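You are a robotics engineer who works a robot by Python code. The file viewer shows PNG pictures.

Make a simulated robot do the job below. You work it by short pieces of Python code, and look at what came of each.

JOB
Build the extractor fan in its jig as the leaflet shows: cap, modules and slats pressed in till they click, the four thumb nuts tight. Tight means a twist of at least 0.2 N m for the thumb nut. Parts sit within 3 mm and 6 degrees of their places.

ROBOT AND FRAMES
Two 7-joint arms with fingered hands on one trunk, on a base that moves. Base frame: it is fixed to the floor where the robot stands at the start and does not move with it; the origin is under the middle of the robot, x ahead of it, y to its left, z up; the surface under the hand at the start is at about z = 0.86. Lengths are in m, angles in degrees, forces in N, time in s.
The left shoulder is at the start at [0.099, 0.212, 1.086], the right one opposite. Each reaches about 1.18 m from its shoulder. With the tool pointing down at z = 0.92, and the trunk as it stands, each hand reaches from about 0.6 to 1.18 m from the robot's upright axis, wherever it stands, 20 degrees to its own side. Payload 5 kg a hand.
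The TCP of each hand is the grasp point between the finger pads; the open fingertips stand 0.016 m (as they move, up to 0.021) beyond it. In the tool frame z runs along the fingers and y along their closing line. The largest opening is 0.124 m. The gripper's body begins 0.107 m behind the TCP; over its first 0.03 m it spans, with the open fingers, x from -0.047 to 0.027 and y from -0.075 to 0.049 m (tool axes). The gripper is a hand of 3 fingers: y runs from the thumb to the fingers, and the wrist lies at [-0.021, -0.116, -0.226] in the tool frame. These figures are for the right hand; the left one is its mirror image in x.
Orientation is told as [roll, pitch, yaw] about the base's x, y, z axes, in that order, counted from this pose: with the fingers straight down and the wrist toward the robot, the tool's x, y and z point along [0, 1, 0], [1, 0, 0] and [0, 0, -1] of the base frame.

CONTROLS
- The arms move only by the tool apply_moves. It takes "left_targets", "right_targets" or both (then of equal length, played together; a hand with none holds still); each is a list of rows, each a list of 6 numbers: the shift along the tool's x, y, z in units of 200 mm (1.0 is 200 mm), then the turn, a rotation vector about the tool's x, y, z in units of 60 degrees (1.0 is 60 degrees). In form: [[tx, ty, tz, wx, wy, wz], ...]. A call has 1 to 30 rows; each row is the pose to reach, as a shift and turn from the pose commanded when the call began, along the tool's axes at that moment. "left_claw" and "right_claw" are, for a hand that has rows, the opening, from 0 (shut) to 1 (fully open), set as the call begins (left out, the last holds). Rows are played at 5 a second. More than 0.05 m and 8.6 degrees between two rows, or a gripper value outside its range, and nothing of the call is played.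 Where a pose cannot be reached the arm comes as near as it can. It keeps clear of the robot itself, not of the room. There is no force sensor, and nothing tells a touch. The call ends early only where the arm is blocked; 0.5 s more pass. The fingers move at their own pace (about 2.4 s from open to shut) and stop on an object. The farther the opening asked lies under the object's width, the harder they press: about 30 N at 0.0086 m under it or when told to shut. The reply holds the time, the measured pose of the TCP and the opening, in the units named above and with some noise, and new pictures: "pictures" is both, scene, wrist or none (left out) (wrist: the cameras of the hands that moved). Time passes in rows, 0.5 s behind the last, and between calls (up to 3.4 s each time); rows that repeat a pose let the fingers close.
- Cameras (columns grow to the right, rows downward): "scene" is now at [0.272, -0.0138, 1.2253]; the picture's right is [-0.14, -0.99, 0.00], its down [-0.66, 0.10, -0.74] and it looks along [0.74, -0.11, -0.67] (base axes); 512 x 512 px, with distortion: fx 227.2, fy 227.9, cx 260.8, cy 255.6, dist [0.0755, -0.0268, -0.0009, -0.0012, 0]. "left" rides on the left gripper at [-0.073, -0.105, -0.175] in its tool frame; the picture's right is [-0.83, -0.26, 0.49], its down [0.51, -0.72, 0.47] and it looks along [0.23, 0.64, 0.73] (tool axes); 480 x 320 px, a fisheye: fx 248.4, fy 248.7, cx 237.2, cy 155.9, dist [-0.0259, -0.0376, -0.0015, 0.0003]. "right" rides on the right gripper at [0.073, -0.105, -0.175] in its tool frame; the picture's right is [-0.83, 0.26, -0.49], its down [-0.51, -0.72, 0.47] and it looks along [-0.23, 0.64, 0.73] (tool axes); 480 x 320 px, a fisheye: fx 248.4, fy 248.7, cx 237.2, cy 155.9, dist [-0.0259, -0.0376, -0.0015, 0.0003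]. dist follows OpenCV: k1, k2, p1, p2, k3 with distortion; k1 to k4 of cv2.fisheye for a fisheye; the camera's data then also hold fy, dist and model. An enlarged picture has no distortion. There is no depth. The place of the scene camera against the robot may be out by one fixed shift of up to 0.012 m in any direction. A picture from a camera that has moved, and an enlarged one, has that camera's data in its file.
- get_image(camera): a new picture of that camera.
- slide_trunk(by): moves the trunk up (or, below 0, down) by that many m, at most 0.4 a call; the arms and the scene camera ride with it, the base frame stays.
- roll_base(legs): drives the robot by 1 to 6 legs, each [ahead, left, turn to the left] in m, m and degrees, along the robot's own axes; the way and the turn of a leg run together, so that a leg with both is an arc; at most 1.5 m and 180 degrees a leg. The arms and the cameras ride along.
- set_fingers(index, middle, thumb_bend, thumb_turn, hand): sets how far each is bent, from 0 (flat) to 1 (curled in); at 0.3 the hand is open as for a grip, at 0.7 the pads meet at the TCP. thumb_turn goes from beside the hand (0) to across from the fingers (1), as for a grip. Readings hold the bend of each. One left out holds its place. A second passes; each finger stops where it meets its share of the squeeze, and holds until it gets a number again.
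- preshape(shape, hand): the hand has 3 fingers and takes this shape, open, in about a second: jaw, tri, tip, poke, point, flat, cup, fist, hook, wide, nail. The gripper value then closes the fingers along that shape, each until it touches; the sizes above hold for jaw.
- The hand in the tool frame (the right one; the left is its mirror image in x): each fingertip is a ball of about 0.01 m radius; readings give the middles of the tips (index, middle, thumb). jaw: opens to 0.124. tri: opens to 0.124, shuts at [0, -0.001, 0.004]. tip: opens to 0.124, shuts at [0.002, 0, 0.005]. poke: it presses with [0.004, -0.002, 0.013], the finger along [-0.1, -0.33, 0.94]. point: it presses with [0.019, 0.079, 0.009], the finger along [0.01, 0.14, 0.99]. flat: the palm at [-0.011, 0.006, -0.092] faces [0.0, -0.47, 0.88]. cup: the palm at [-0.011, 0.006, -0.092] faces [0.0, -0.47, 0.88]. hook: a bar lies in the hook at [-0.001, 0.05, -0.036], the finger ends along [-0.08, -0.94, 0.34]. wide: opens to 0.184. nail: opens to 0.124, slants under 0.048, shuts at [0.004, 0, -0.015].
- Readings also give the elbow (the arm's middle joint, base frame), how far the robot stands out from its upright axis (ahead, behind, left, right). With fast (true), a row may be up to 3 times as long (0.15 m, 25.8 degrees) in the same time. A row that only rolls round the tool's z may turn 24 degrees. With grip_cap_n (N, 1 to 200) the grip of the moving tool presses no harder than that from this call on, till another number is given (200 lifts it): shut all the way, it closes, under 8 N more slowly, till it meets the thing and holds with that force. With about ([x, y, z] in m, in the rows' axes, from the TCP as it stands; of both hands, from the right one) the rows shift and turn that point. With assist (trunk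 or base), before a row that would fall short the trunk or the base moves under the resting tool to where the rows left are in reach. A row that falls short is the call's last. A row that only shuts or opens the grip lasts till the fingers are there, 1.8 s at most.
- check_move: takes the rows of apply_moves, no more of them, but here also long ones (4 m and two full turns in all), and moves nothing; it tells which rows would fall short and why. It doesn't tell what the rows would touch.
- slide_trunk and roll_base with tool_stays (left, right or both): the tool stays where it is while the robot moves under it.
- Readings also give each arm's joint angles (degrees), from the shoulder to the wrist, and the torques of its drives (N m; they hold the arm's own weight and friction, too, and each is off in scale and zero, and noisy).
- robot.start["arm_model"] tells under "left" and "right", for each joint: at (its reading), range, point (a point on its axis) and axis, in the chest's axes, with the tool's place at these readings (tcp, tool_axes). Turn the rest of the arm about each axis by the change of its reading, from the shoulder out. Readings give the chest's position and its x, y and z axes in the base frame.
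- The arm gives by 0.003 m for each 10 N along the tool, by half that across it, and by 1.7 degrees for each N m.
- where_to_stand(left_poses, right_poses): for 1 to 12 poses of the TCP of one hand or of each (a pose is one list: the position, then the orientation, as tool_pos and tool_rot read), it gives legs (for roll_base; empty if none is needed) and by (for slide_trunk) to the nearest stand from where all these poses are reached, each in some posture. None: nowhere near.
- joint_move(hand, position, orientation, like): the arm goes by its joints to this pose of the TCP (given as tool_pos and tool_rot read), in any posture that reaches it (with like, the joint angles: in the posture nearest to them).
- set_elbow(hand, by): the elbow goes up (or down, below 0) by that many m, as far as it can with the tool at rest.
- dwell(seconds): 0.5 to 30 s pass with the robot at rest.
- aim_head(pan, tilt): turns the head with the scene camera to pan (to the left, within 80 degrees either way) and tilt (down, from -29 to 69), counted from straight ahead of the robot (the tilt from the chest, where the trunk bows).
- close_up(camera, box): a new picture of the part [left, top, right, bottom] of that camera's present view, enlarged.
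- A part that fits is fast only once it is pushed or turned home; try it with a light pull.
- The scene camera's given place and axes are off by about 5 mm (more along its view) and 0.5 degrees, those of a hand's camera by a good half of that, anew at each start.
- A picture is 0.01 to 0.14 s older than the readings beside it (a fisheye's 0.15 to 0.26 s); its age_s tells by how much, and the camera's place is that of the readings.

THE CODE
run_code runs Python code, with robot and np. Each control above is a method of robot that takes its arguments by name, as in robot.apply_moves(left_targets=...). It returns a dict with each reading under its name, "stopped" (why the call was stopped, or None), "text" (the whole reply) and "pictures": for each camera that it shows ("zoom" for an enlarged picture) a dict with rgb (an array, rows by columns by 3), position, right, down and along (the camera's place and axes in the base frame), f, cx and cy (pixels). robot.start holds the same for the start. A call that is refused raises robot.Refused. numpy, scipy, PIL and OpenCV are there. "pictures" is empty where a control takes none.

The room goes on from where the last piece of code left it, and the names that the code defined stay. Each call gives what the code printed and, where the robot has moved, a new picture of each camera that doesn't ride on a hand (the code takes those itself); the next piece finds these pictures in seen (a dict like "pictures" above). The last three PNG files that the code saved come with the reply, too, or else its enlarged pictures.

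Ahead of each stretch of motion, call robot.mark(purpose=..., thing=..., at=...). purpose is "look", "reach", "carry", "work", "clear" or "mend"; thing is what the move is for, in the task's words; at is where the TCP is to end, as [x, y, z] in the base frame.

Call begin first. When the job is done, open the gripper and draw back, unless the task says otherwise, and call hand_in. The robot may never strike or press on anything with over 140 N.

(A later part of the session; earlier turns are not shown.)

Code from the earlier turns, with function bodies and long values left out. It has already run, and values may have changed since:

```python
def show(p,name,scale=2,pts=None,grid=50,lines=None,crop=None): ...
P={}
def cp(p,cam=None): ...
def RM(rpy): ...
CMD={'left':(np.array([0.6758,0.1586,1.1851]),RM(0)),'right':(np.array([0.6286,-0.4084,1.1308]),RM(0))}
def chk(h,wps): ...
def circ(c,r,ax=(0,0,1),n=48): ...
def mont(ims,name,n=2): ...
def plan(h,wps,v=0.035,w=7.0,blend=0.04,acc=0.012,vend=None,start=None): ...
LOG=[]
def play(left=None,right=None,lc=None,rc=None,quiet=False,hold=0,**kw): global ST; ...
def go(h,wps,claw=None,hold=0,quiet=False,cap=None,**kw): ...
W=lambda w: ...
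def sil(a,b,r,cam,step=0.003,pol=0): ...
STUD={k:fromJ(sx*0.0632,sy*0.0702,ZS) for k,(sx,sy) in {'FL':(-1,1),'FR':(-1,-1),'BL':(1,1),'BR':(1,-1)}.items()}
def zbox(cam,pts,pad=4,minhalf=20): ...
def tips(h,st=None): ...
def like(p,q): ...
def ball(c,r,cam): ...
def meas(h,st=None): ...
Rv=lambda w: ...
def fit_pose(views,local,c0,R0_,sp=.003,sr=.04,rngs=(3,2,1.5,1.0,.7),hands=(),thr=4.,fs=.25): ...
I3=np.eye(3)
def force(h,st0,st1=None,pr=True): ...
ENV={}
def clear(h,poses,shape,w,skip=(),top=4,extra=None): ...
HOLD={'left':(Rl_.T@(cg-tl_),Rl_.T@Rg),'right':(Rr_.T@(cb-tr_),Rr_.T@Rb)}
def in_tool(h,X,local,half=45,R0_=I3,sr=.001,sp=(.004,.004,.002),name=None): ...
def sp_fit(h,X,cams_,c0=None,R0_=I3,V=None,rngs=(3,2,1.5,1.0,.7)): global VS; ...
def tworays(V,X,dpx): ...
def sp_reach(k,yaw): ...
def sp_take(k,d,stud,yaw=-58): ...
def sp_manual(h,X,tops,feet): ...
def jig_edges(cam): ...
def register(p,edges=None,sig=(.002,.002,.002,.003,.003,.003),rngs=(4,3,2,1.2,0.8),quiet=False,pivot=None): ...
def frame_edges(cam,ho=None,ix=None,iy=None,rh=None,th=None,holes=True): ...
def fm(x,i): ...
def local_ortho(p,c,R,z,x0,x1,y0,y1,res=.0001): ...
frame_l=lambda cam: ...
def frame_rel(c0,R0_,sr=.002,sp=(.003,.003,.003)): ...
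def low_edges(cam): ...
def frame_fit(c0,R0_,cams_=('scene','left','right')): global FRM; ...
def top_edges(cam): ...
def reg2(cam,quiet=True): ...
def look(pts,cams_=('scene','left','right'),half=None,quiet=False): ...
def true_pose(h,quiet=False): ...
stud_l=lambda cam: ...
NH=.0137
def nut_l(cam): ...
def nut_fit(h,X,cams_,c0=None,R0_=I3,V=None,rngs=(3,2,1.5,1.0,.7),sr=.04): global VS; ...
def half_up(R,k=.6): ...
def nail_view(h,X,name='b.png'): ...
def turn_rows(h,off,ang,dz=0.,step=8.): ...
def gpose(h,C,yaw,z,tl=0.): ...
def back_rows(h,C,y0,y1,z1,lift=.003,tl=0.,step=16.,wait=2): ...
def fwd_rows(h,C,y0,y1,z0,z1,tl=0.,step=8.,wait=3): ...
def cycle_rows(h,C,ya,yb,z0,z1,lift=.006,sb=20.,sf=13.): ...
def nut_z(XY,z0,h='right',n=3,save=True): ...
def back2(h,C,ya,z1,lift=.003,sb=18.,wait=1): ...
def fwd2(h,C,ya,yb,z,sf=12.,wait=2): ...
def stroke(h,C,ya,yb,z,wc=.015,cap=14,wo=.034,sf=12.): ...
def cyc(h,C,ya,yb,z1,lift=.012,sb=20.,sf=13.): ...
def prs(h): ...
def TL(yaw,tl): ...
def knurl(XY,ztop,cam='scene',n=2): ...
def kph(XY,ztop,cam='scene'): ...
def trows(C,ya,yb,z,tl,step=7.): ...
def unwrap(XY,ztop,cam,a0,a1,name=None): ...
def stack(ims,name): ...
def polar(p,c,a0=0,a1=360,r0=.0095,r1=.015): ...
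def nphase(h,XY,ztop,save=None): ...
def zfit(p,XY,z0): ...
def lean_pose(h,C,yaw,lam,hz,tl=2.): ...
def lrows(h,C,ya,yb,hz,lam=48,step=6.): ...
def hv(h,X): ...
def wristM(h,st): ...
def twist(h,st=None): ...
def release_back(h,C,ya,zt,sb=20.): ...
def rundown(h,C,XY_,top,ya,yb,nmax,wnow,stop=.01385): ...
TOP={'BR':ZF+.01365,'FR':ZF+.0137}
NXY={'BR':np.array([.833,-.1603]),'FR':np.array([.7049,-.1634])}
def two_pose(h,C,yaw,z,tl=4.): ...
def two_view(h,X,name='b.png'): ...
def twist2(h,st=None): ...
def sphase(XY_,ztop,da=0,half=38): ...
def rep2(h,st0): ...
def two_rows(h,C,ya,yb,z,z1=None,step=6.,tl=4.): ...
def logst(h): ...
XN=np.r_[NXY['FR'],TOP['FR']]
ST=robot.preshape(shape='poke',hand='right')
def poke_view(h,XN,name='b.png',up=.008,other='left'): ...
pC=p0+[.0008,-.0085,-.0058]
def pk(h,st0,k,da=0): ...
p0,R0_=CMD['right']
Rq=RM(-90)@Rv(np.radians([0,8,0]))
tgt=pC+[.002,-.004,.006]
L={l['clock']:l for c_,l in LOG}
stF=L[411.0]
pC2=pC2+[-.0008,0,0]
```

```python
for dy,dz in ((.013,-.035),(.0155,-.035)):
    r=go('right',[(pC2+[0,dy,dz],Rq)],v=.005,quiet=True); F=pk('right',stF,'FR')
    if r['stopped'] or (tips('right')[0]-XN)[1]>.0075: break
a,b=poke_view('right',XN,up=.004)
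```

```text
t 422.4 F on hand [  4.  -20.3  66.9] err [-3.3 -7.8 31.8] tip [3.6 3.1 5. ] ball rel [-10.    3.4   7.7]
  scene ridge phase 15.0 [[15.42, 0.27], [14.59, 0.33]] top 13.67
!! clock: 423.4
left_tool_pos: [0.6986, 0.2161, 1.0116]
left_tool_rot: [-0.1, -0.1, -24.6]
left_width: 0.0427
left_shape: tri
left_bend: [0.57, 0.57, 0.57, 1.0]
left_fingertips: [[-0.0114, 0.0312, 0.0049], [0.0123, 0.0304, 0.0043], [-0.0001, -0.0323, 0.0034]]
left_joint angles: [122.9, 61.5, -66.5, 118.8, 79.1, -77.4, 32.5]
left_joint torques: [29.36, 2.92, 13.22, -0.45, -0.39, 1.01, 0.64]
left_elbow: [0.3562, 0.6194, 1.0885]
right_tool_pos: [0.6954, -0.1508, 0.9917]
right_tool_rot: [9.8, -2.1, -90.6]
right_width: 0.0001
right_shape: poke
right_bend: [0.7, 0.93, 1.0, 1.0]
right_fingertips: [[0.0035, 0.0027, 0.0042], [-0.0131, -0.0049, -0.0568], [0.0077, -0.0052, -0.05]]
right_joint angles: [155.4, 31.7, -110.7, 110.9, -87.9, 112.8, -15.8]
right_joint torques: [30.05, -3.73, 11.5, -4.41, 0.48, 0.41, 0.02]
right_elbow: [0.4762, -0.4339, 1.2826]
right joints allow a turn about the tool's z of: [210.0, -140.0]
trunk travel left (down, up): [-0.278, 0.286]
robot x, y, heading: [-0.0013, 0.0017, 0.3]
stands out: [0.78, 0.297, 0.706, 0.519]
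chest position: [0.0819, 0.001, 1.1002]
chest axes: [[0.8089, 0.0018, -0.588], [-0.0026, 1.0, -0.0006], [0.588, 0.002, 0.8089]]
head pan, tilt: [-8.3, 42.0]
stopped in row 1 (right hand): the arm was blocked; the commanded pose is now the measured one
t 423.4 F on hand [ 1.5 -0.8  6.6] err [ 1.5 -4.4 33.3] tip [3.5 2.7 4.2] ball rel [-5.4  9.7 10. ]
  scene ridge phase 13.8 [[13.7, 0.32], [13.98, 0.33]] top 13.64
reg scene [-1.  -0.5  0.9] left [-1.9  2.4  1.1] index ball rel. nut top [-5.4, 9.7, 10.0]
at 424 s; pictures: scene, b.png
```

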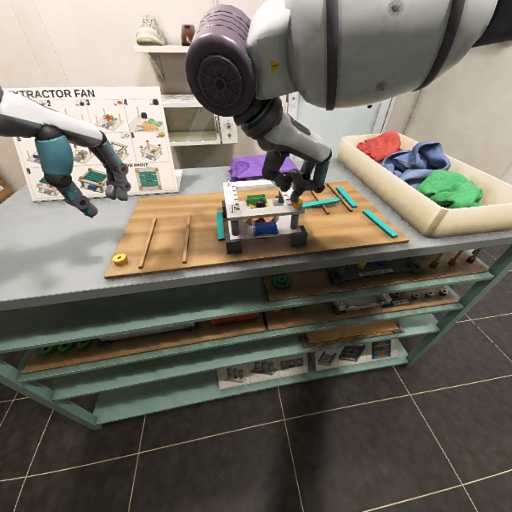

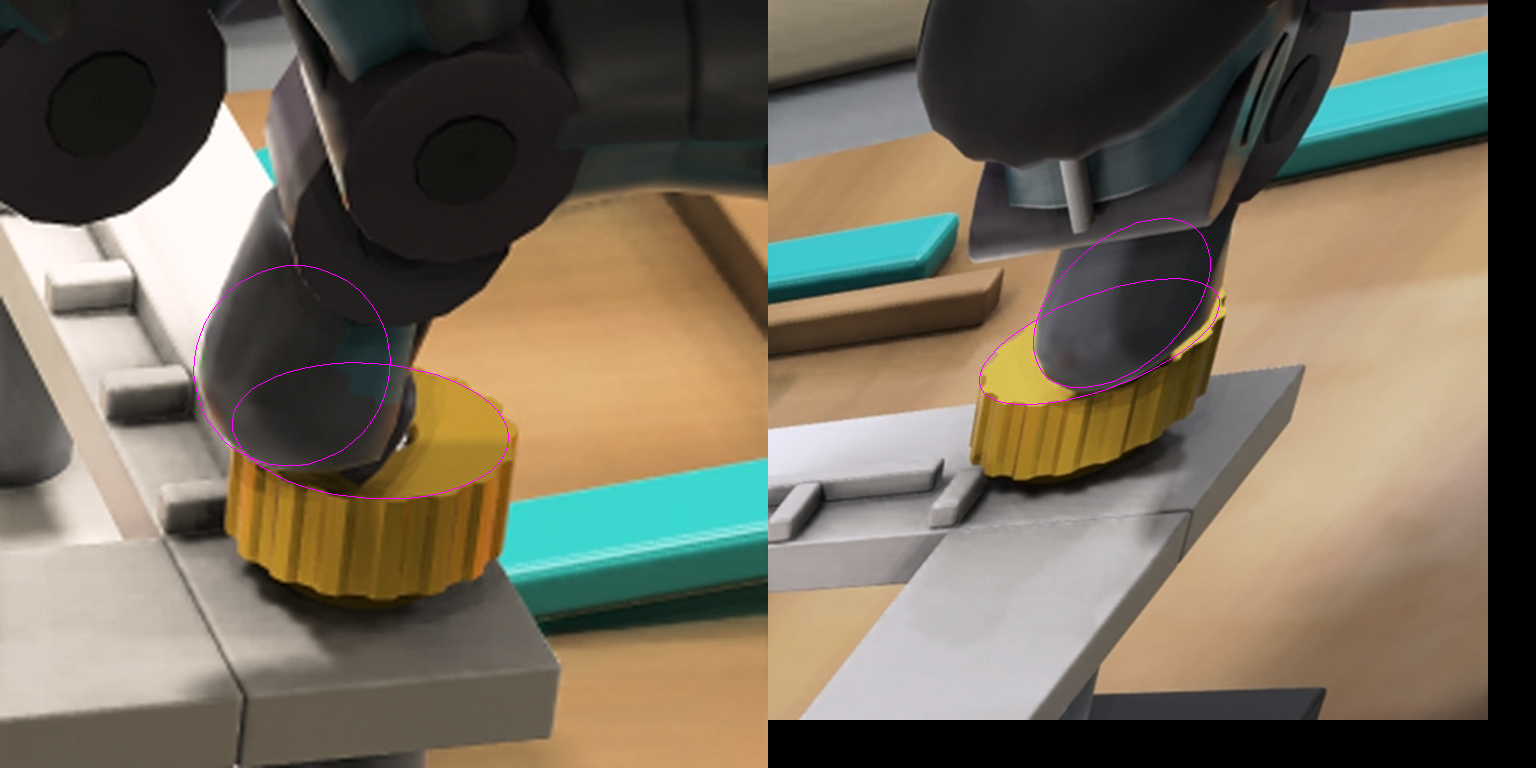

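```python
pm,Rm=meas('right'); CMD['right']=(pm-[0,0,.0035],Rm)
BALL={'right':np.array([.0042,.0021,.0039]),'left':np.array([-.0042,.0021,.0039])}
k='BR'; XN=np.r_[NXY[k],TOP[k]]
hov=XN+[-.0078,-.0005,.021]-Rq@BALL['right']
robot.mark(purpose='reach',thing='thumb nut (back right)',at=list(hov-[0,0,.009]))
r=go('right',[(pm+[.002,0,.018],Rq),(hov+[-.02,0,.006],Rq),(hov,Rq)],v=.03,blend=.008,hold=1); stF=ST
sphase(NXY[k],TOP[k],0); a,b=poke_view('right',XN)
```

```text
right pos [ 0.8208 -0.1603  0.999 ] rot [7.3, 0.5, -90.2] err mm [ 0.3 -1.6 -3.5] deg [ 0.5  0.7 -0.2] w 0.0001 tips [[0.0037, 0.0012, 0.0045], [-0.0131, -0.0049, -0.0568], [0.0077, -0.0043, -0.0502]]
   q [151.8, 26.7, -111.0, 89.3, -92.7, 109.4, -33.3] tq [39.57, -2.2, 14.2, -5.55, -0.82, 0.9, 0.32]
t 425.4 stopped None chest [0.0827, 0.0006, 1.0997]
  scene ridge phase 10.0 [[10.37, 0.28], [9.56, 0.24]] top 13.65
reg scene [ 0.  -0.7  0.2] left [-0.2 -1.5 -1.2] index ball rel. nut top [-8.0, -1.2, 16.8]
at 425 s; pictures: scene, b.png
```

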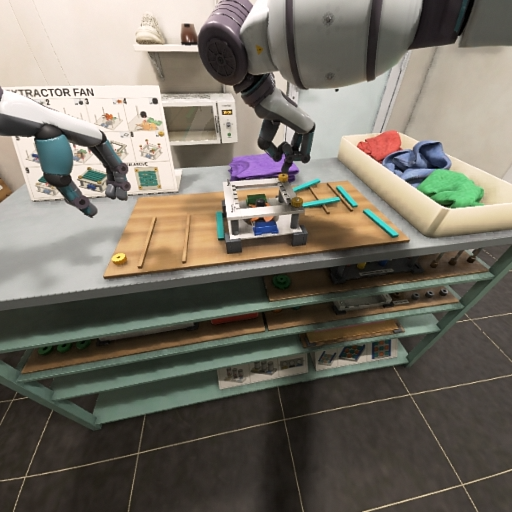

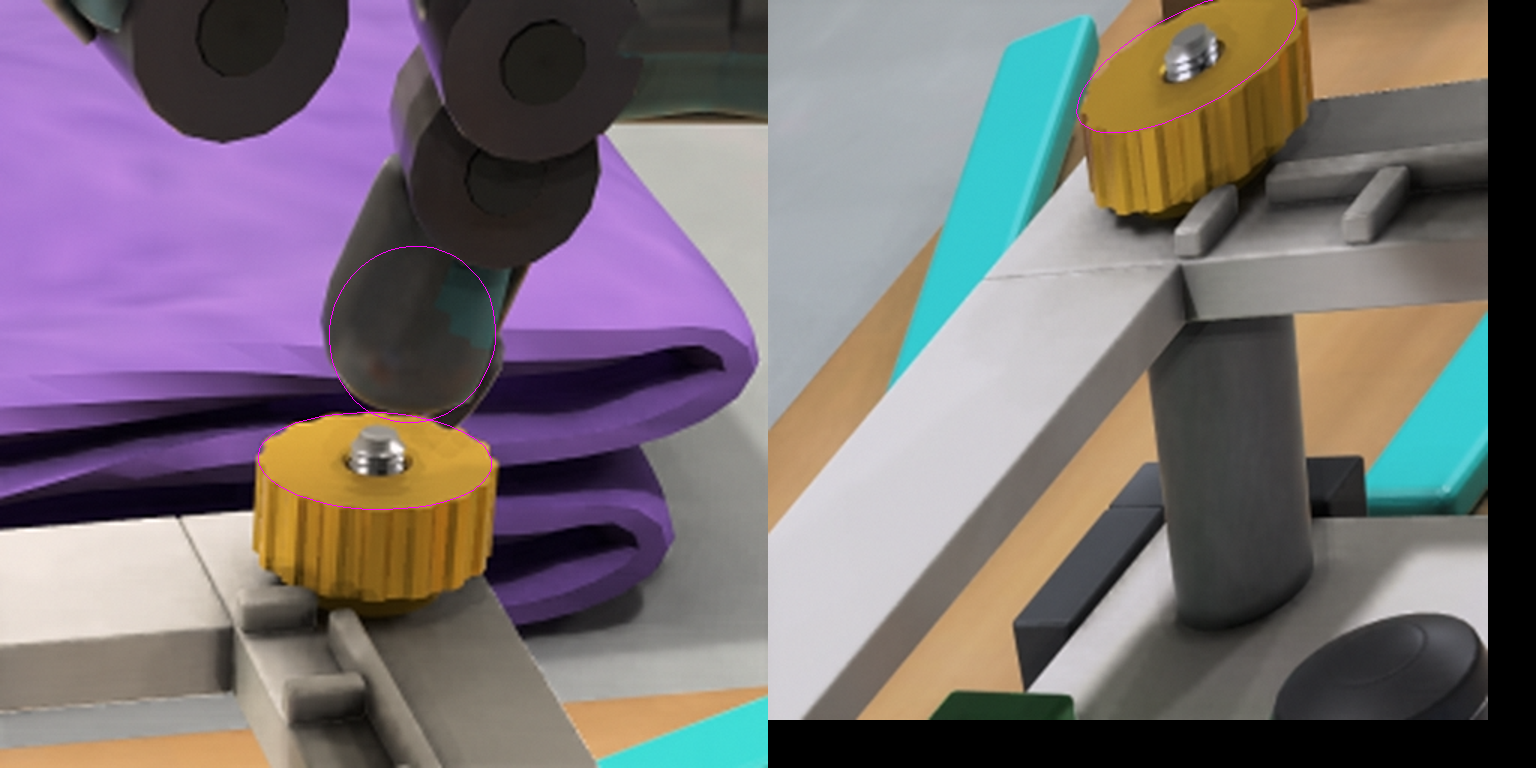

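```python
pm,Rm=meas('right'); CMD['right']=(pm+[.0004,.0004,0],Rm)
robot.mark(purpose='work',thing='thumb nut (back right): tighten',at=list(XN+[-.01,.005,.016]))
pC2=CMD['right'][0]+[-.001,.0012,-.006]
r=go('right',[(pC2+[0,0,.0015],Rq),(pC2+[0,0,-.008],Rq)],v=.005,blend=.001,quiet=True); pk('right',stF,k)
def pv(XN,name='b.png'):
    q=reg2('scene'); a=like(zbox('scene',[XN+[0,0,.002]],minhalf=9),q); return show(a,name,1.5,lines=[circ(XN,.0126)]+[[XN+.0126*np.array([np.cos(t),np.sin(t),0]),XN+.0146*np.array([np.cos(t),np.sin(t),0])] for t in np.radians([90,135,180,225,270])],grid=0)
pv(XN)
```

```text
t 426.4 F on hand [ 0.8 -0.3  7.6] err [-0.9 -0.2  6. ] tip [ 5.  -0.5  3.8] ball rel [-8.2  1.9  9.8]
  scene ridge phase 11.8 [[12.68, 0.3], [10.75, 0.26]] top 13.66
at 426 s; pictures: scene, b.png
```

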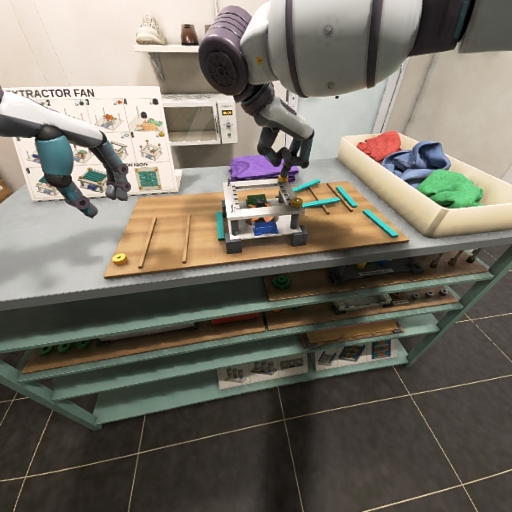

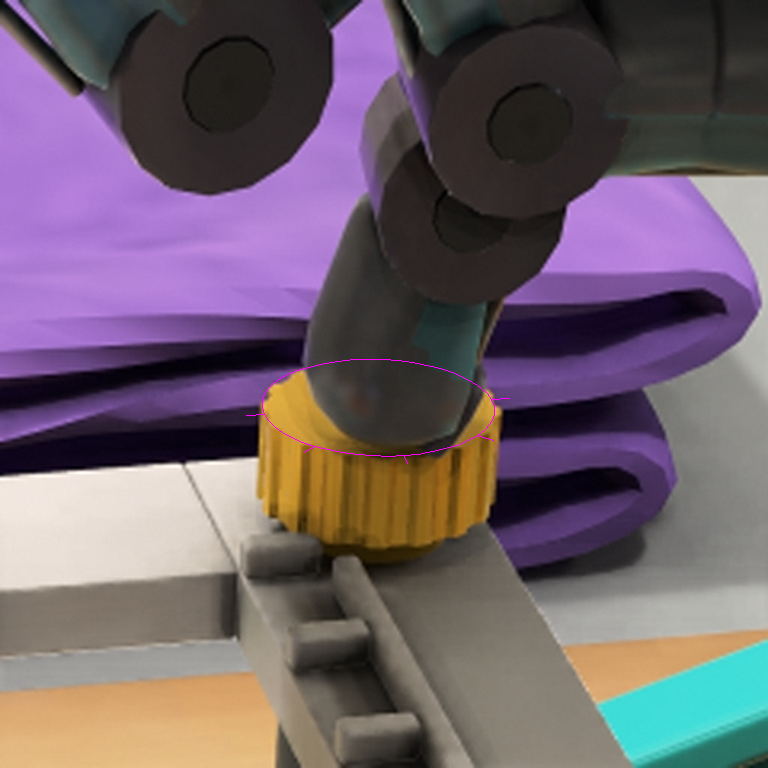

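```python
for dy,dz in ((.002,-.016),(.0045,-.018),(.007,-.026)):
    r=go('right',[(pC2+[0,dy,dz],Rq)],v=.005,quiet=True); F=pk('right',stF,k)
    if r['stopped'] or (tips('right')[0]-XN)[1]>.0075: break
pv(XN)
```

```text
t 427.2 F on hand [ 0.9 -2.7 19.7] err [-0.7 -1.9 14.1] tip [ 5.  -0.5  3.8] ball rel [-8.   2.2 10. ]
  scene ridge phase 11.5 [[12.52, 0.39], [9.78, 0.25]] top 13.58
t 427.7 F on hand [ 0.5 -4.  24.4] err [ 0.8 -3.5 15.5] tip [4.2 2.8 3.8] ball rel [-7.3 -0.2  9.2]
  scene ridge phase 11.3 [[11.54, 0.34], [10.81, 0.22]] top 13.60
t 428.6 F on hand [ 3.8 -9.1 40.2] err [ 0.  -5.3 23.5] tip [4.2 2.8 3.8] ball rel [-8.   0.4  9.3]
  scene ridge phase 10.4 [[10.43, 0.24], [10.31, 0.17]] top 13.61
at 429 s; pictures: scene, b.png
```

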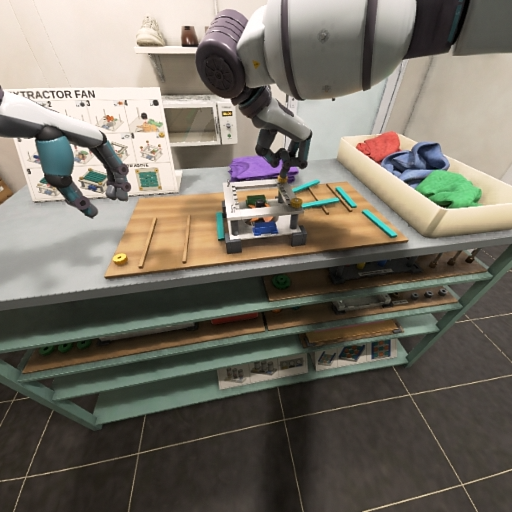

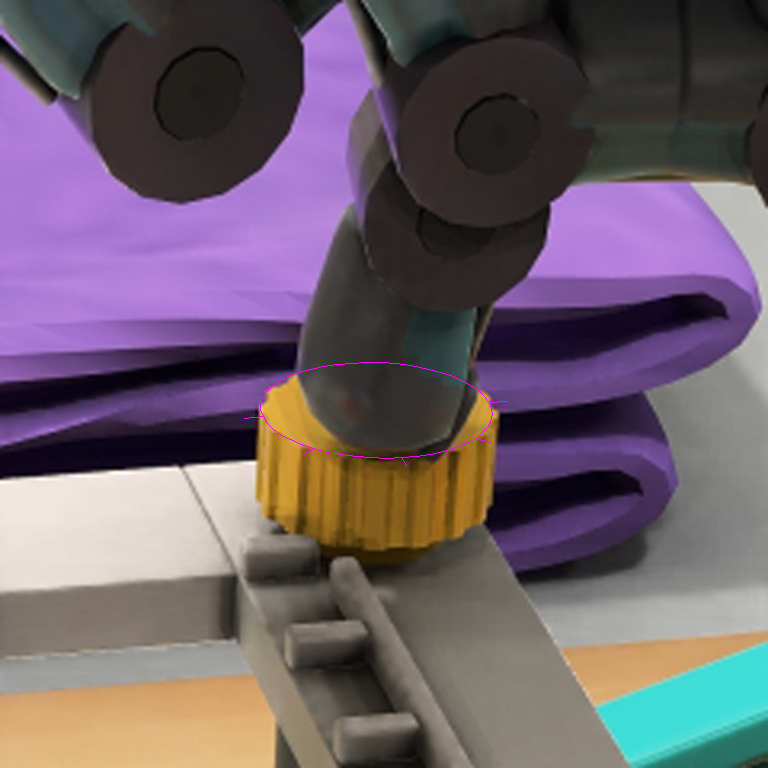

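```python
for dy,dz in ((.010,-.032),(.013,-.033),(.0155,-.033)):
    r=go('right',[(pC2+[0,dy,dz],Rq)],v=.005,quiet=True); F=pk('right',stF,k)
    if r['stopped'] or (tips('right')[0]-XN)[1]>.0065: break
pv(XN)
```

```text
t 429.5 F on hand [  4.2 -13.9  49.1] err [ 1.3 -4.5 30.4] tip [4.3 3.9 5. ] ball rel [-6.4  3.1  9.1]
  scene ridge phase 11.3 [[12.47, 0.28], [9.2, 0.16]] top 13.49
t 430.2 F on hand [  3.4 -19.3  53.6] err [ 1.2 -7.7 31.2] tip [3.6 3.3 3.9] ball rel [-7.4  3.5  9.8]
  scene ridge phase 11.1 [[12.37, 0.31], [8.57, 0.17]] top 13.55
t 430.7 F on hand [  5.3 -21.3  51.8] err [ 0.6 -8.8 30.6] tip [3.9 4.1 4.6] ball rel [-7.6  4.1  8.6]
  scene ridge phase 10.5 [[12.22, 0.28], [8.55, 0.26]] top 13.61
at 431 s; pictures: scene, b.png
```

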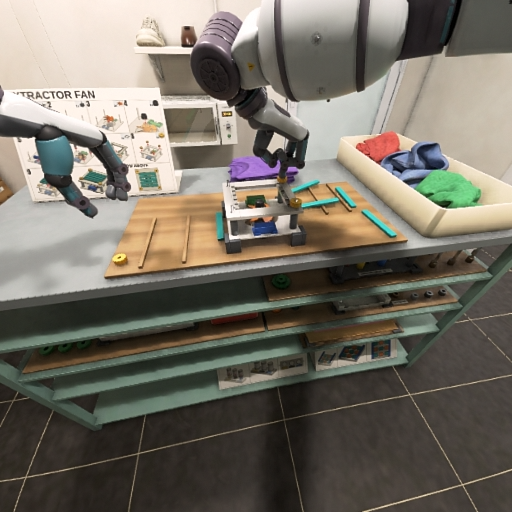

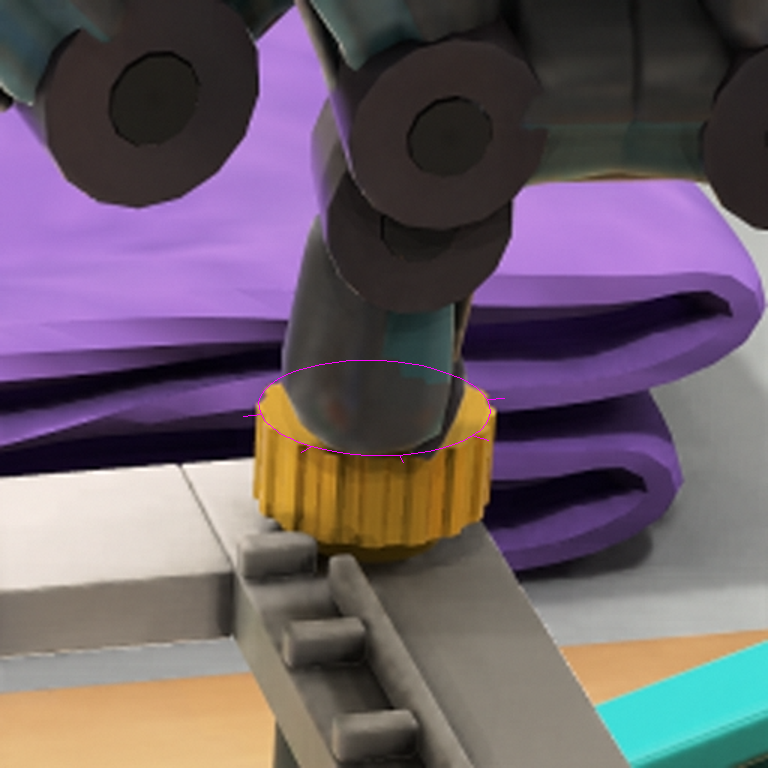

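```python
for dy,dz in ((.018,-.033),):
    r=go('right',[(pC2+[.0005,dy,dz],Rq)],v=.005,quiet=True); F=pk('right',stF,k)
pv(XN)
```

```text
t 431.4 F on hand [  5.7 -22.6  53.8] err [ -0.5 -10.2  31.7] tip [4.2 6.3 5.4] ball rel [-7.8  2.9  9.1]
  scene ridge phase 11.1 [[13.08, 0.2], [9.15, 0.2]] top 13.60
at 431 s; pictures: scene, b.png
```

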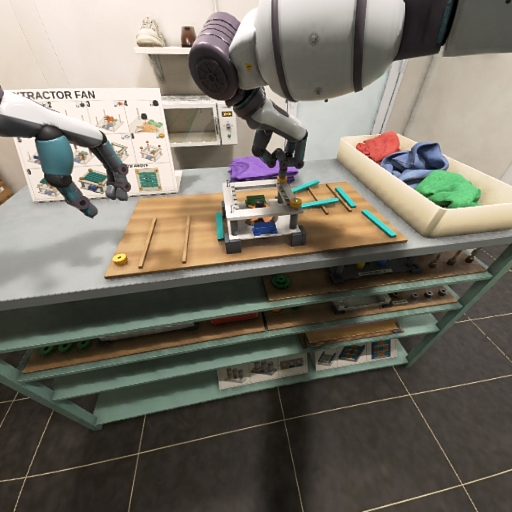

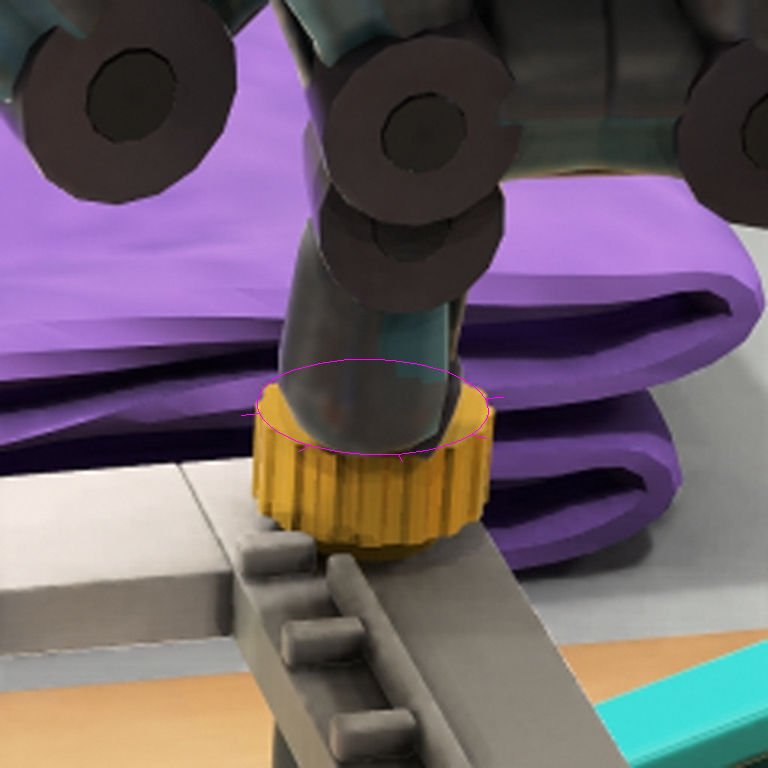

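```python
robot.mark(purpose='clear',thing='thumb nut (back right)',at=[.82,-.165,1.02])
r=go('right',[(pC2+[0,.003,-.006],Rq,.009),(pC2+[0,.001,.022],Rq)],v=.012,blend=.003,quiet=True); prs('right'); sphase(NXY[k],TOP[k],0)
XL=STUD['FL']; NL=np.array(P['nutFL'])
print(chk('left',[(NL+[0,0,.02],10),(NL+[0,0,.003],10),(NL+[0,-.05,.13],30),(XL+[0,0,.025],90)]+[(XL+[0,0,.005],y) for y in (90,100,110,120,130,140)]).split('\n')[0])
print(chk('left',[(XL+[0,0,.025],0)]+[(XL+[0,0,.005],y) for y in range(-20,-200,-20)]).split('\n')[0])
V=look([NL+[.015,.015,0],NL-[.015,.015,.015]],('scene','left'),half=20); c,_=fit_pose(V,nut_l,NL,I3,sp=np.array([.003,.003,.0005]),sr=.001)
mont([show(p,None,1,lines=[circ(c,.0126)],grid=0) for p in V],'a.png',n=2)
```

```text
t 433.3 err [ 1.2 -0.7  3.5] [8.3, 0.3, -89.9] w 0.0001 tips [[5.4, 0.5, 4.2], [8.2, -4.5, -49.7]]
  scene ridge phase 9.5 [[10.39, 0.3], [7.5, 0.14]] top 13.69
left hand would fall short: row 4, 5, 6, 7, 8, 9, 10 (row 4: the arm would meet the other arm; short by 0.097 m and 29.0 degrees; the last pose is in reach with the trunk moved by 0.15 m; with assist the robot looks for a place from which the rows are in reach)
left hand would fall short: row 9, 10 (row 9: the arm would meet the other arm; short by 0.001 m and 16.0 degrees; the last pose is in reach with the trunk moved by 0.05 m; with assist the robot looks for a place from which the rows are in reach)
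reg scene [ 0.4 -1.5  0.3] [-0.09 -0.04  0.15] bias 0.03 [(164, 253, 0.1)] [0.41 0.1  0.23]
reg left [-0.  -2.3 -0.8] [-0.12  0.02  0.36] bias 0.03 [(155, 288, 0.08)] [0.26 0.3  0.27]
fit [0.6785 0.2301 0.8868] shift mm [-1.9 -1.6  0.6] xyz deg [ 0. -0.  0.] [(90, 99), (71, 99)] sd [0.12 0.08 0.15] [0.1 0.1 0.1]
at 433 s; pictures: scene, a.png
```

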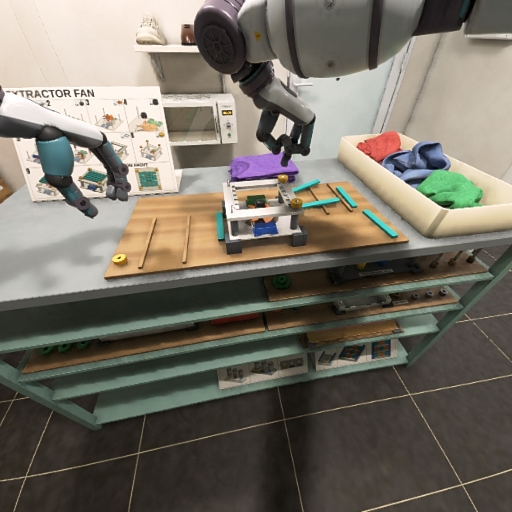

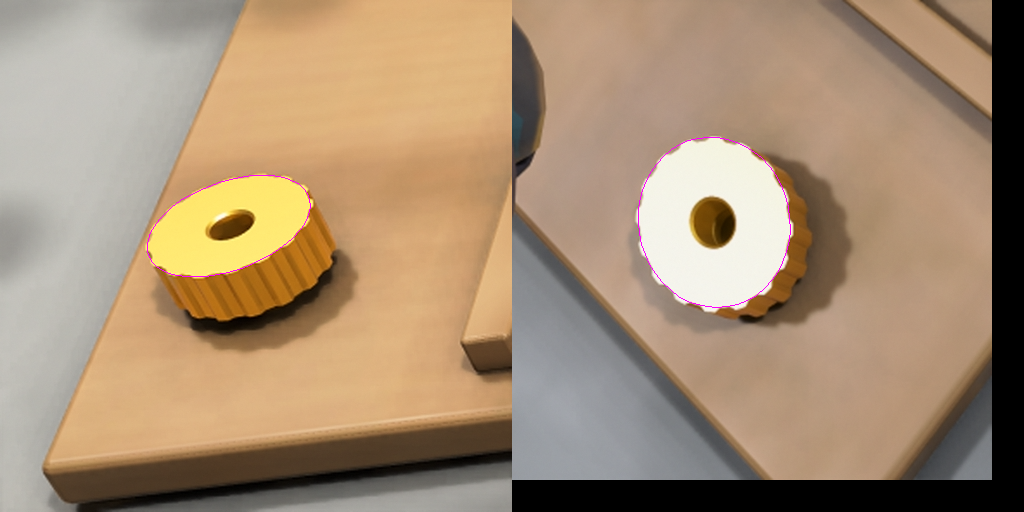

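```python
ST=robot.preshape(shape='tip',hand='left'); logst('left')
YP=10; R=RM(YP); tg=np.r_[NL[:2],.906]-R@np.array([-.0012,0,0])
rl=plan('left',[(tg+[0,0,.04],YP-8),(tg,YP)],v=.02,w=4.)
rr=plan('right',[([.825,-.20,1.04],-70),([.82,-.38,1.03],0)],w=7.5)
print(len(rl),len(rr),clear('left',rl+[(tg-[0,0,.017],R)],'tip',.04,skip=('nutFL','board')))
robot.mark(purpose='reach',thing='thumb nut',at=[*tg[:2],.889])
n=max(len(rl),len(rr)); rl=[CMD['left']]*(n-len(rl))+rl
r=play(left=rl,right=rr,lc=W(.039),hold=1)
c,R_,p=in_tool('left',NL,nut_l,half=40)
q=reg2('scene'); q['reg']; ps=zbox('scene',[NL+[0,0,.012]],minhalf=18)
mont([show(p,None,1,lines=[circ(c,.0126),circ(c,.0034)]+[ball(t,r_,p['position']) for t,r_ in zip(tips('left')[[0,2]],(.0087,.01))],grid=0),show(cp(ps),None,1,lines=[circ(NL,.0126)]+[ball(t,r_,ps['position']) for t,r_ in zip(tips('left')[[0,2]],(.0087,.01))],grid=0)],'a.png',n=2)
```

```text
10 15 battL 29.3 (row 10, [-0.    -0.03   0.004]); battR 117.3 (row 10, [-0.    -0.034 -0.005]); frameF 182.2 (row 10, [-0.073 -0.105 -0.18 ]); studFL 192.4 (row 10, [-0.073 -0.105 -0.18 ])
left pos [0.6805 0.2297 0.9068] rot [-0.2, -0.1, 10.1] err mm [ 0.2 -3.1  0.8] deg [-0.2 -0.1  0.1] w 0.0371 tips [[-0.001, 0.0295, 0.0054], [0.0125, -0.0036, -0.0576], [-0.0003, -0.0308, 0.0046]]
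   q [117.3, 61.4, -73.4, 128.4, 56.3, -89.5, 73.7] tq [28.76, 4.58, 12.87, 1.34, -1.01, 0.19, 0.61]
right pos [ 0.8193 -0.3792  1.0312] rot [0.2, -0.5, 0.1] err mm [-0.7  0.8  1.2] deg [ 0.2 -0.5  0.1] w 0.0001 tips [[0.0054, 0.0005, 0.0042], [-0.0131, -0.0049, -0.0568], [0.0082, -0.0045, -0.0497]]
   q [149.5, 63.6, -100.2, 98.7, -100.1, 68.5, -142.3] tq [30.52, -11.07, 17.13, -3.86, -0.42, -0.88, 0.31]
t 438.0 stopped None chest [0.0832, 0.0, 1.1001]
fit [0.6807 0.231  0.8873] shift mm [ 0.3 -0.6  1.2] xyz deg [ 0. -0.  0.] [(73, 87)] sd [0.46 0.44 1.01] [0.1 0.1 0.1]
  in tool [ 1.3  0.4 19.5]
at 438 s; pictures: scene, a.png
```

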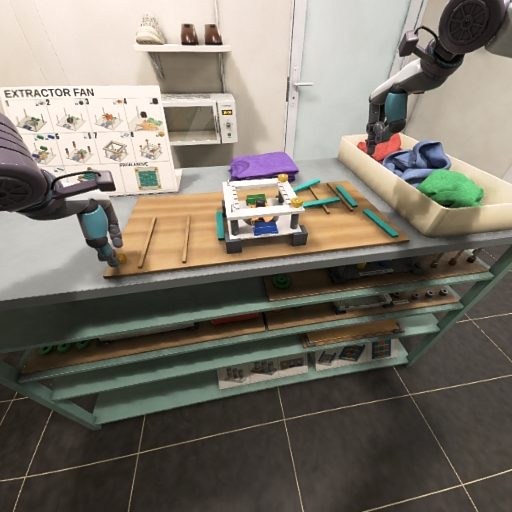

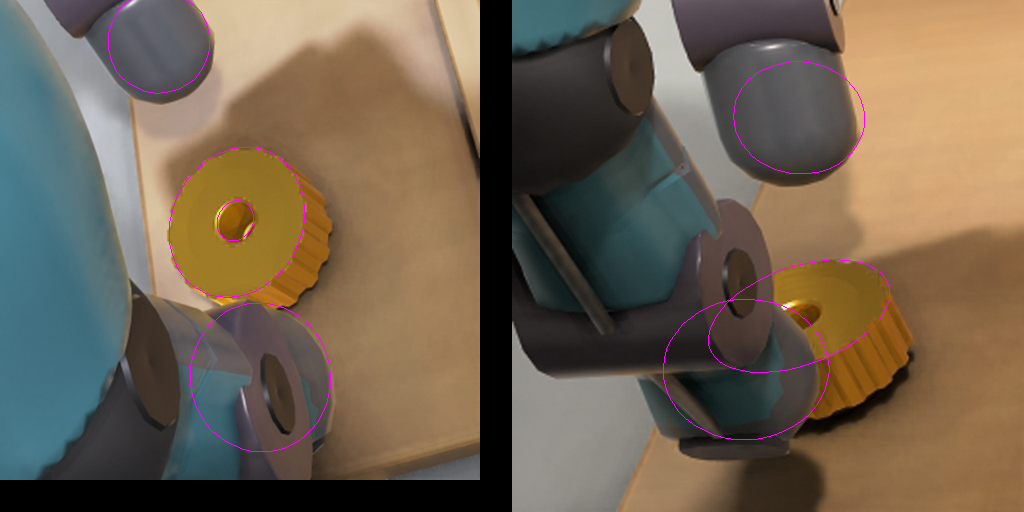

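```python
p0,R0_=CMD['left']; tg=p0+R0_@np.array([.0012,.0005,.0163])
r=go('left',[(tg,YP)],v=.008,hold=1)
c,R_,p=in_tool('left',NL,nut_l,half=40,sp=(.004,.004,.001))
ps=zbox('scene',[NL+[0,0,.004]],minhalf=18)
mont([show(p,None,1,lines=[circ(c,.0126),circ(c,.0034)],grid=0),show(cp(ps),None,1,lines=[circ(NL,.0126)],grid=0)],'a.png',n=2)
```

```text
left pos [0.6809 0.2326 0.8905] rot [-0.2, -0.1, 10.1] err mm [ 0.4 -1.5  0.8] deg [-0.2 -0.1  0.1] w 0.0371 tips [[-0.001, 0.0295, 0.0054], [0.0125, -0.0036, -0.0576], [-0.0003, -0.0308, 0.0046]]
   q [115.7, 61.8, -73.9, 128.5, 54.6, -88.3, 73.9] tq [28.59, 6.38, 12.89, 2.02, -1.06, 0.34, 0.67]
t 438.9 stopped None chest [0.0835, 0.0001, 1.1]
fit [0.6795 0.231  0.8863] shift mm [-1.  -0.7  0.1] xyz deg [-0. -0. -0.] [(91, 99)] sd [0.35 0.34 0.72] [0.1 0.1 0.1]
  in tool [-1.4 -1.7  4.2]
at 439 s; pictures: scene, a.png
```

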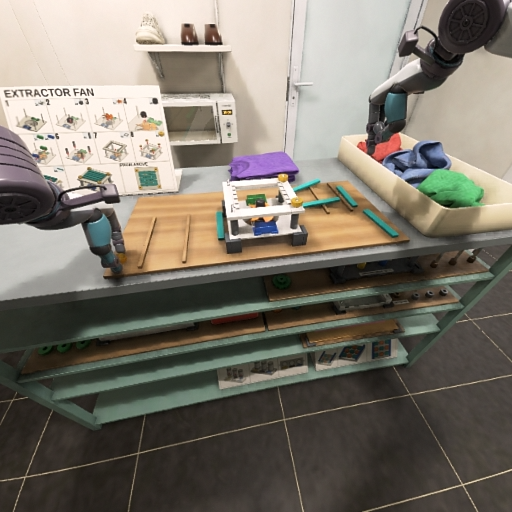

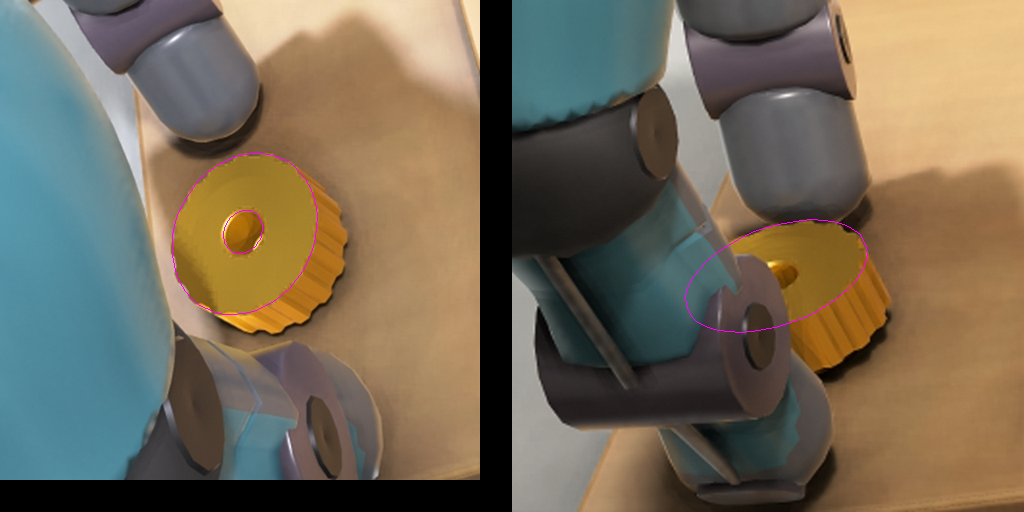

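```python
p0,R0_=CMD['left']; tg=p0+R0_@np.array([0,-.0007,.0006])
r=play(left=[(tg,R0_)]*5,lc=W(.014),grip_cap_n=11,quiet=True); prs('left')
c,R_,p=in_tool('left',NL,nut_l,half=40,sp=(.004,.004,.001))
show(p,'b.png',1,lines=[circ(c,.0126),circ(c,.0034)],grid=0)
pos,Rh=meas('left'); HOLD['left']=(Rh.T@(c-pos),I3)
X=STUD['FL']; SH=np.array([-.0005,.0015,0])
print(chk('left',[(tg+[0,-.05,.13],30),(X+[0,0,.025],88)]+[(X+[0,0,.005],y) for y in (88,100,110,120,130,140)]).split('\n')[0])
print(chk('left',[(X+[0,0,.025],0)]+[(X+[0,0,.005],y) for y in range(-20,-200,-20)]).split('\n')[0])
```

```text
t 440.9 err [-1.4 -1.9  0.7] [-0.2, -0.1, 10.1] w 0.0217 tips [[-3.3, 17.8, 4.5], [0.4, -21.9, 2.9]]
fit [0.6785 0.2311 0.8868] shift mm [-1.9 -0.5  0.7] xyz deg [ 0. -0.  0.] [(48, 72)] sd [0.44 0.37 0.82] [0.1 0.1 0.1]
  in tool [-1.  -0.1  3. ]
left hand would fall short: row 7, 8 (row 7: joint 1, 7 at its end (1 is at the shoulder); short by 0.002 m and 4.0 degrees; another posture of the arm reaches the last pose; with assist the robot looks for a place from which the rows are in reach)
left hand would fall short: row 10 (row 10: joint 1, 7 at its end (1 is at the shoulder); short by 0.001 m and 54.0 degrees; another posture of the arm reaches the last pose; with assist the robot looks for a place from which the rows are in reach)
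at 441 s; pictures: scene, b.png
```

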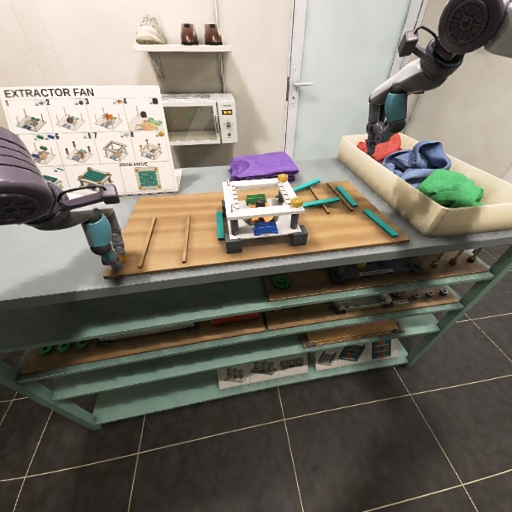

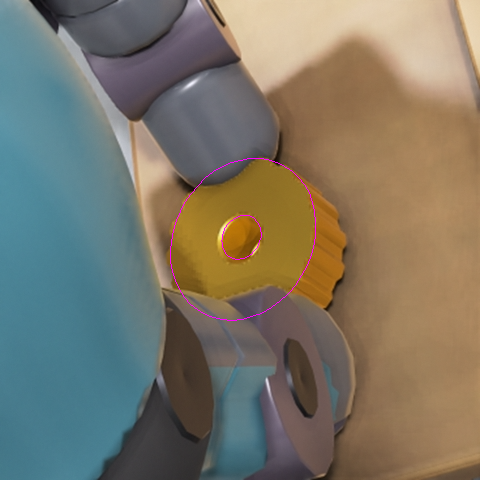

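```python
ENV.pop('nutFL',None); YQ=88
p0,R0_=CMD['left']; R=RM(YQ); tg=np.r_[X[:2],X[2]+.007+NH]+SH-R@HOLD['left'][0]
wp=[(p0+[0,0,.02],YP,.012),(p0+[.005,-.03,.12],YP+25),(tg+[0,.03,.02],YQ-8),(tg,YQ,.012)]
rows=plan('left',wp,blend=.035); print(len(rows),clear('left',rows,'tip',.022,skip=('board',),extra=np.array([[-.001,0,.010,.014]])))
robot.mark(purpose='carry',thing='thumb nut',at=[*tg[:2],.985])
r=play(left=rows,hold=2)
c,b,R_=nut_fit('left',X,('scene','left'),rngs=(5,3,2,1.5,1.0,.7))
```

```text
17 studFL -0.3 (row 16, [-0.001  0.     0.01 ]); ribs1 15.0 (row 16, [-0.001  0.     0.01 ]); frameF 16.6 (row 16, [-0.001  0.     0.01 ]); rail1 16.8 (row 16, [-0.001  0.     0.01 ])
left pos [ 0.7011 -0.0215  1.0037] rot [0.0, 0.1, 88.3] err mm [ 0.6 -1.9 -1.5] deg [-0.1  0.   0.3] w 0.0218 tips [[-0.0033, 0.0178, 0.0045], [0.0132, -0.0027, -0.0714], [-0.0013, -0.0222, 0.003]]
   q [157.5, 10.2, -112.1, 92.3, 108.7, -110.1, 159.4] tq [38.48, 7.17, 10.31, -6.91, -0.44, -1.41, 0.63]
t 444.8 stopped None chest [0.0832, -0.0001, 1.1006]
reg scene [-0.5 -1.5  0.9] [-0.15 -0.    0.09] bias 0.03 [(160, 251, 0.15)] [0.46 0.11 0.26]
reg left [-2.  -1.2 -1.2] [-0.03 -0.11  0.1 ] bias 0.02 [(130, 212, 0.15)] [0.09 0.09 0.18]
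fit [ 0.7008 -0.0229  1.002 ] shift mm [-1.3 -1.3  1.2] xyz deg [-1.5  0.2 -0. ] [(59, 83), (46, 68)] sd [0.08 0.11 0.09] [0.8 0.6 2.3]
foot - stud tip [-1.2 -2.   6.8] top above frame 37.4 tilt [0.2 1.5]
at 445 s; pictures: scene, a.png
```

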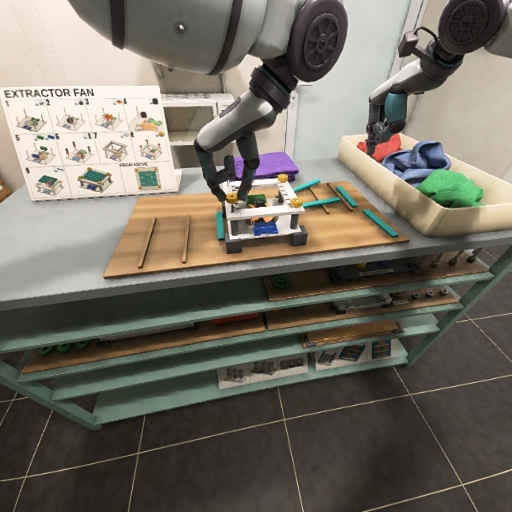

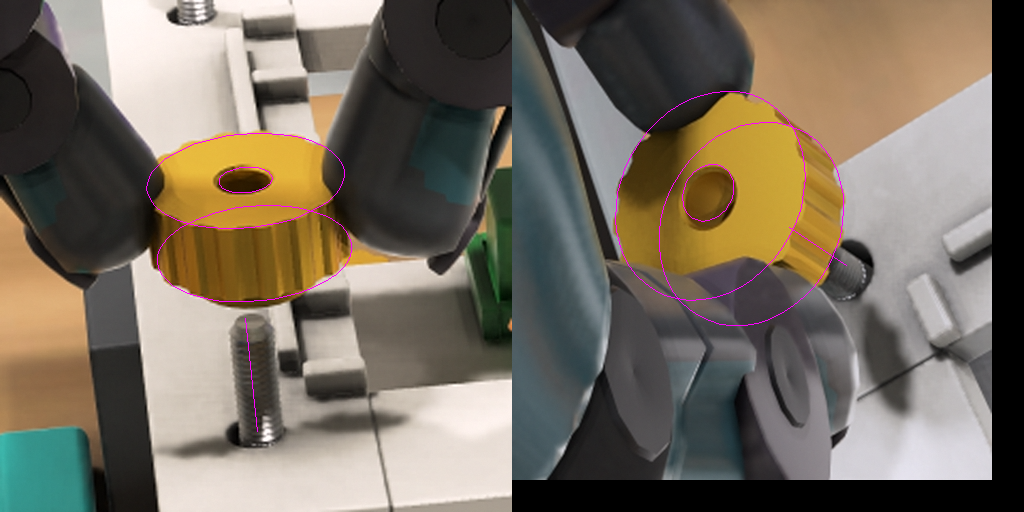

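```python
def stud_fit(V,X,z0=-.0155,z1=-.003):
    f=lambda cam:sil([0,0,z0],[0,0,z1],.0029,cam,step=.001)
    c,R=fit_pose(V,f,X,I3,sp=np.array([.001,.001,1e-5]),sr=.0005,rngs=(2.5,1.8,1.2,.8)); return c
Xs=stud_fit(VS,X); print('foot - stud',((b-Xs)*1000).round(1))
mont([show(p,None,1,lines=[circ(Xs-[0,0,.016],.0029),circ(Xs-[0,0,.001],.0029),[Xs-[0,0,.017],Xs]],grid=0) for p in VS],'a.png',n=2)
```

```text
fit [ 0.7032 -0.0217  0.9815] shift mm [ 1.2 -0.5  0. ] xyz deg [-0.  0. -0.] [(23, 24), (17, 24)] sd [0.17 0.09 0.01] [0. 0. 0.]
foot - stud [-2.5 -1.5  6.8]
at 445 s; pictures: a.png
```

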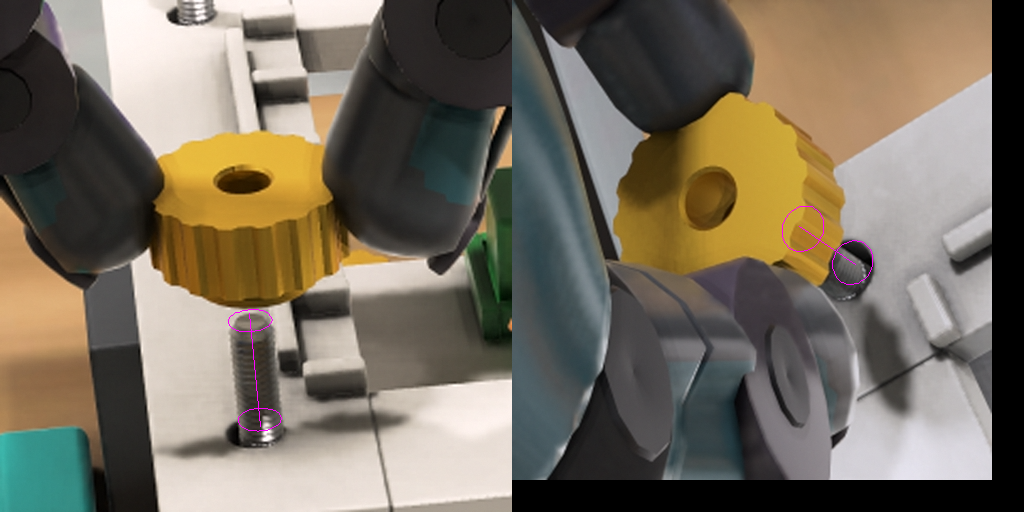

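```python
X=np.array([.7009,-.0217,.9815]); p0,R0_=CMD['left']; st0=ST; d=np.array([0,.0011,0])
r=go('left',[(p0+d-[0,0,.003],R0_),(p0+d-[0,0,.0055],R0_)],v=.005,blend=.001,hold=1); force('left',st0)
c,b,R_=nut_fit('left',X,('scene','left'),c0=c+d-[0,0,.0055],rngs=(3,2,1.5,1.0,.7))
```

```text
left pos [ 0.7018 -0.0193  1.0006] rot [0.0, 0.1, 88.2] err mm [ 1.3 -0.8  0.9] deg [-0.1  0.   0.2] w 0.0218 tips [[-0.0033, 0.0178, 0.0045], [0.0132, -0.0027, -0.0714], [-0.0013, -0.0222, 0.003]]
   q [157.2, 10.3, -112.2, 92.6, 108.4, -109.8, 159.5] tq [39.38, 7.09, 10.67, -6.72, -0.51, -1.24, 0.73]
t 445.5 stopped None chest [0.0834, -0.0001, 1.1006]
force on hand [-0.4  0.8 -0.6] resid [ 0.48  0.12 -0.09  0.46  0.03  0.03  0.08]
reg scene [-1.1 -1.2  1.2] [-0.13  0.02 -0.01] bias -0.02 [(159, 251, 0.2)] [0.46 0.11 0.26]
reg left [-1.6 -0.8  1.1] [-0.16 -0.09  0.2 ] bias -0.01 [(115, 212, 0.2)] [0.09 0.09 0.19]
fit [ 0.701  -0.0212  0.9972] shift mm [0.2 0.5 0.7] xyz deg [-0.7 -0.1  0. ] [(58, 83), (45, 65)] sd [0.09 0.1  0.09] [0.8 0.5 2.3]
foot - stud tip [0.1 0.3 2. ] top above frame 32.7 tilt [-0.1  0.7]
at 446 s; pictures: scene, a.png
```

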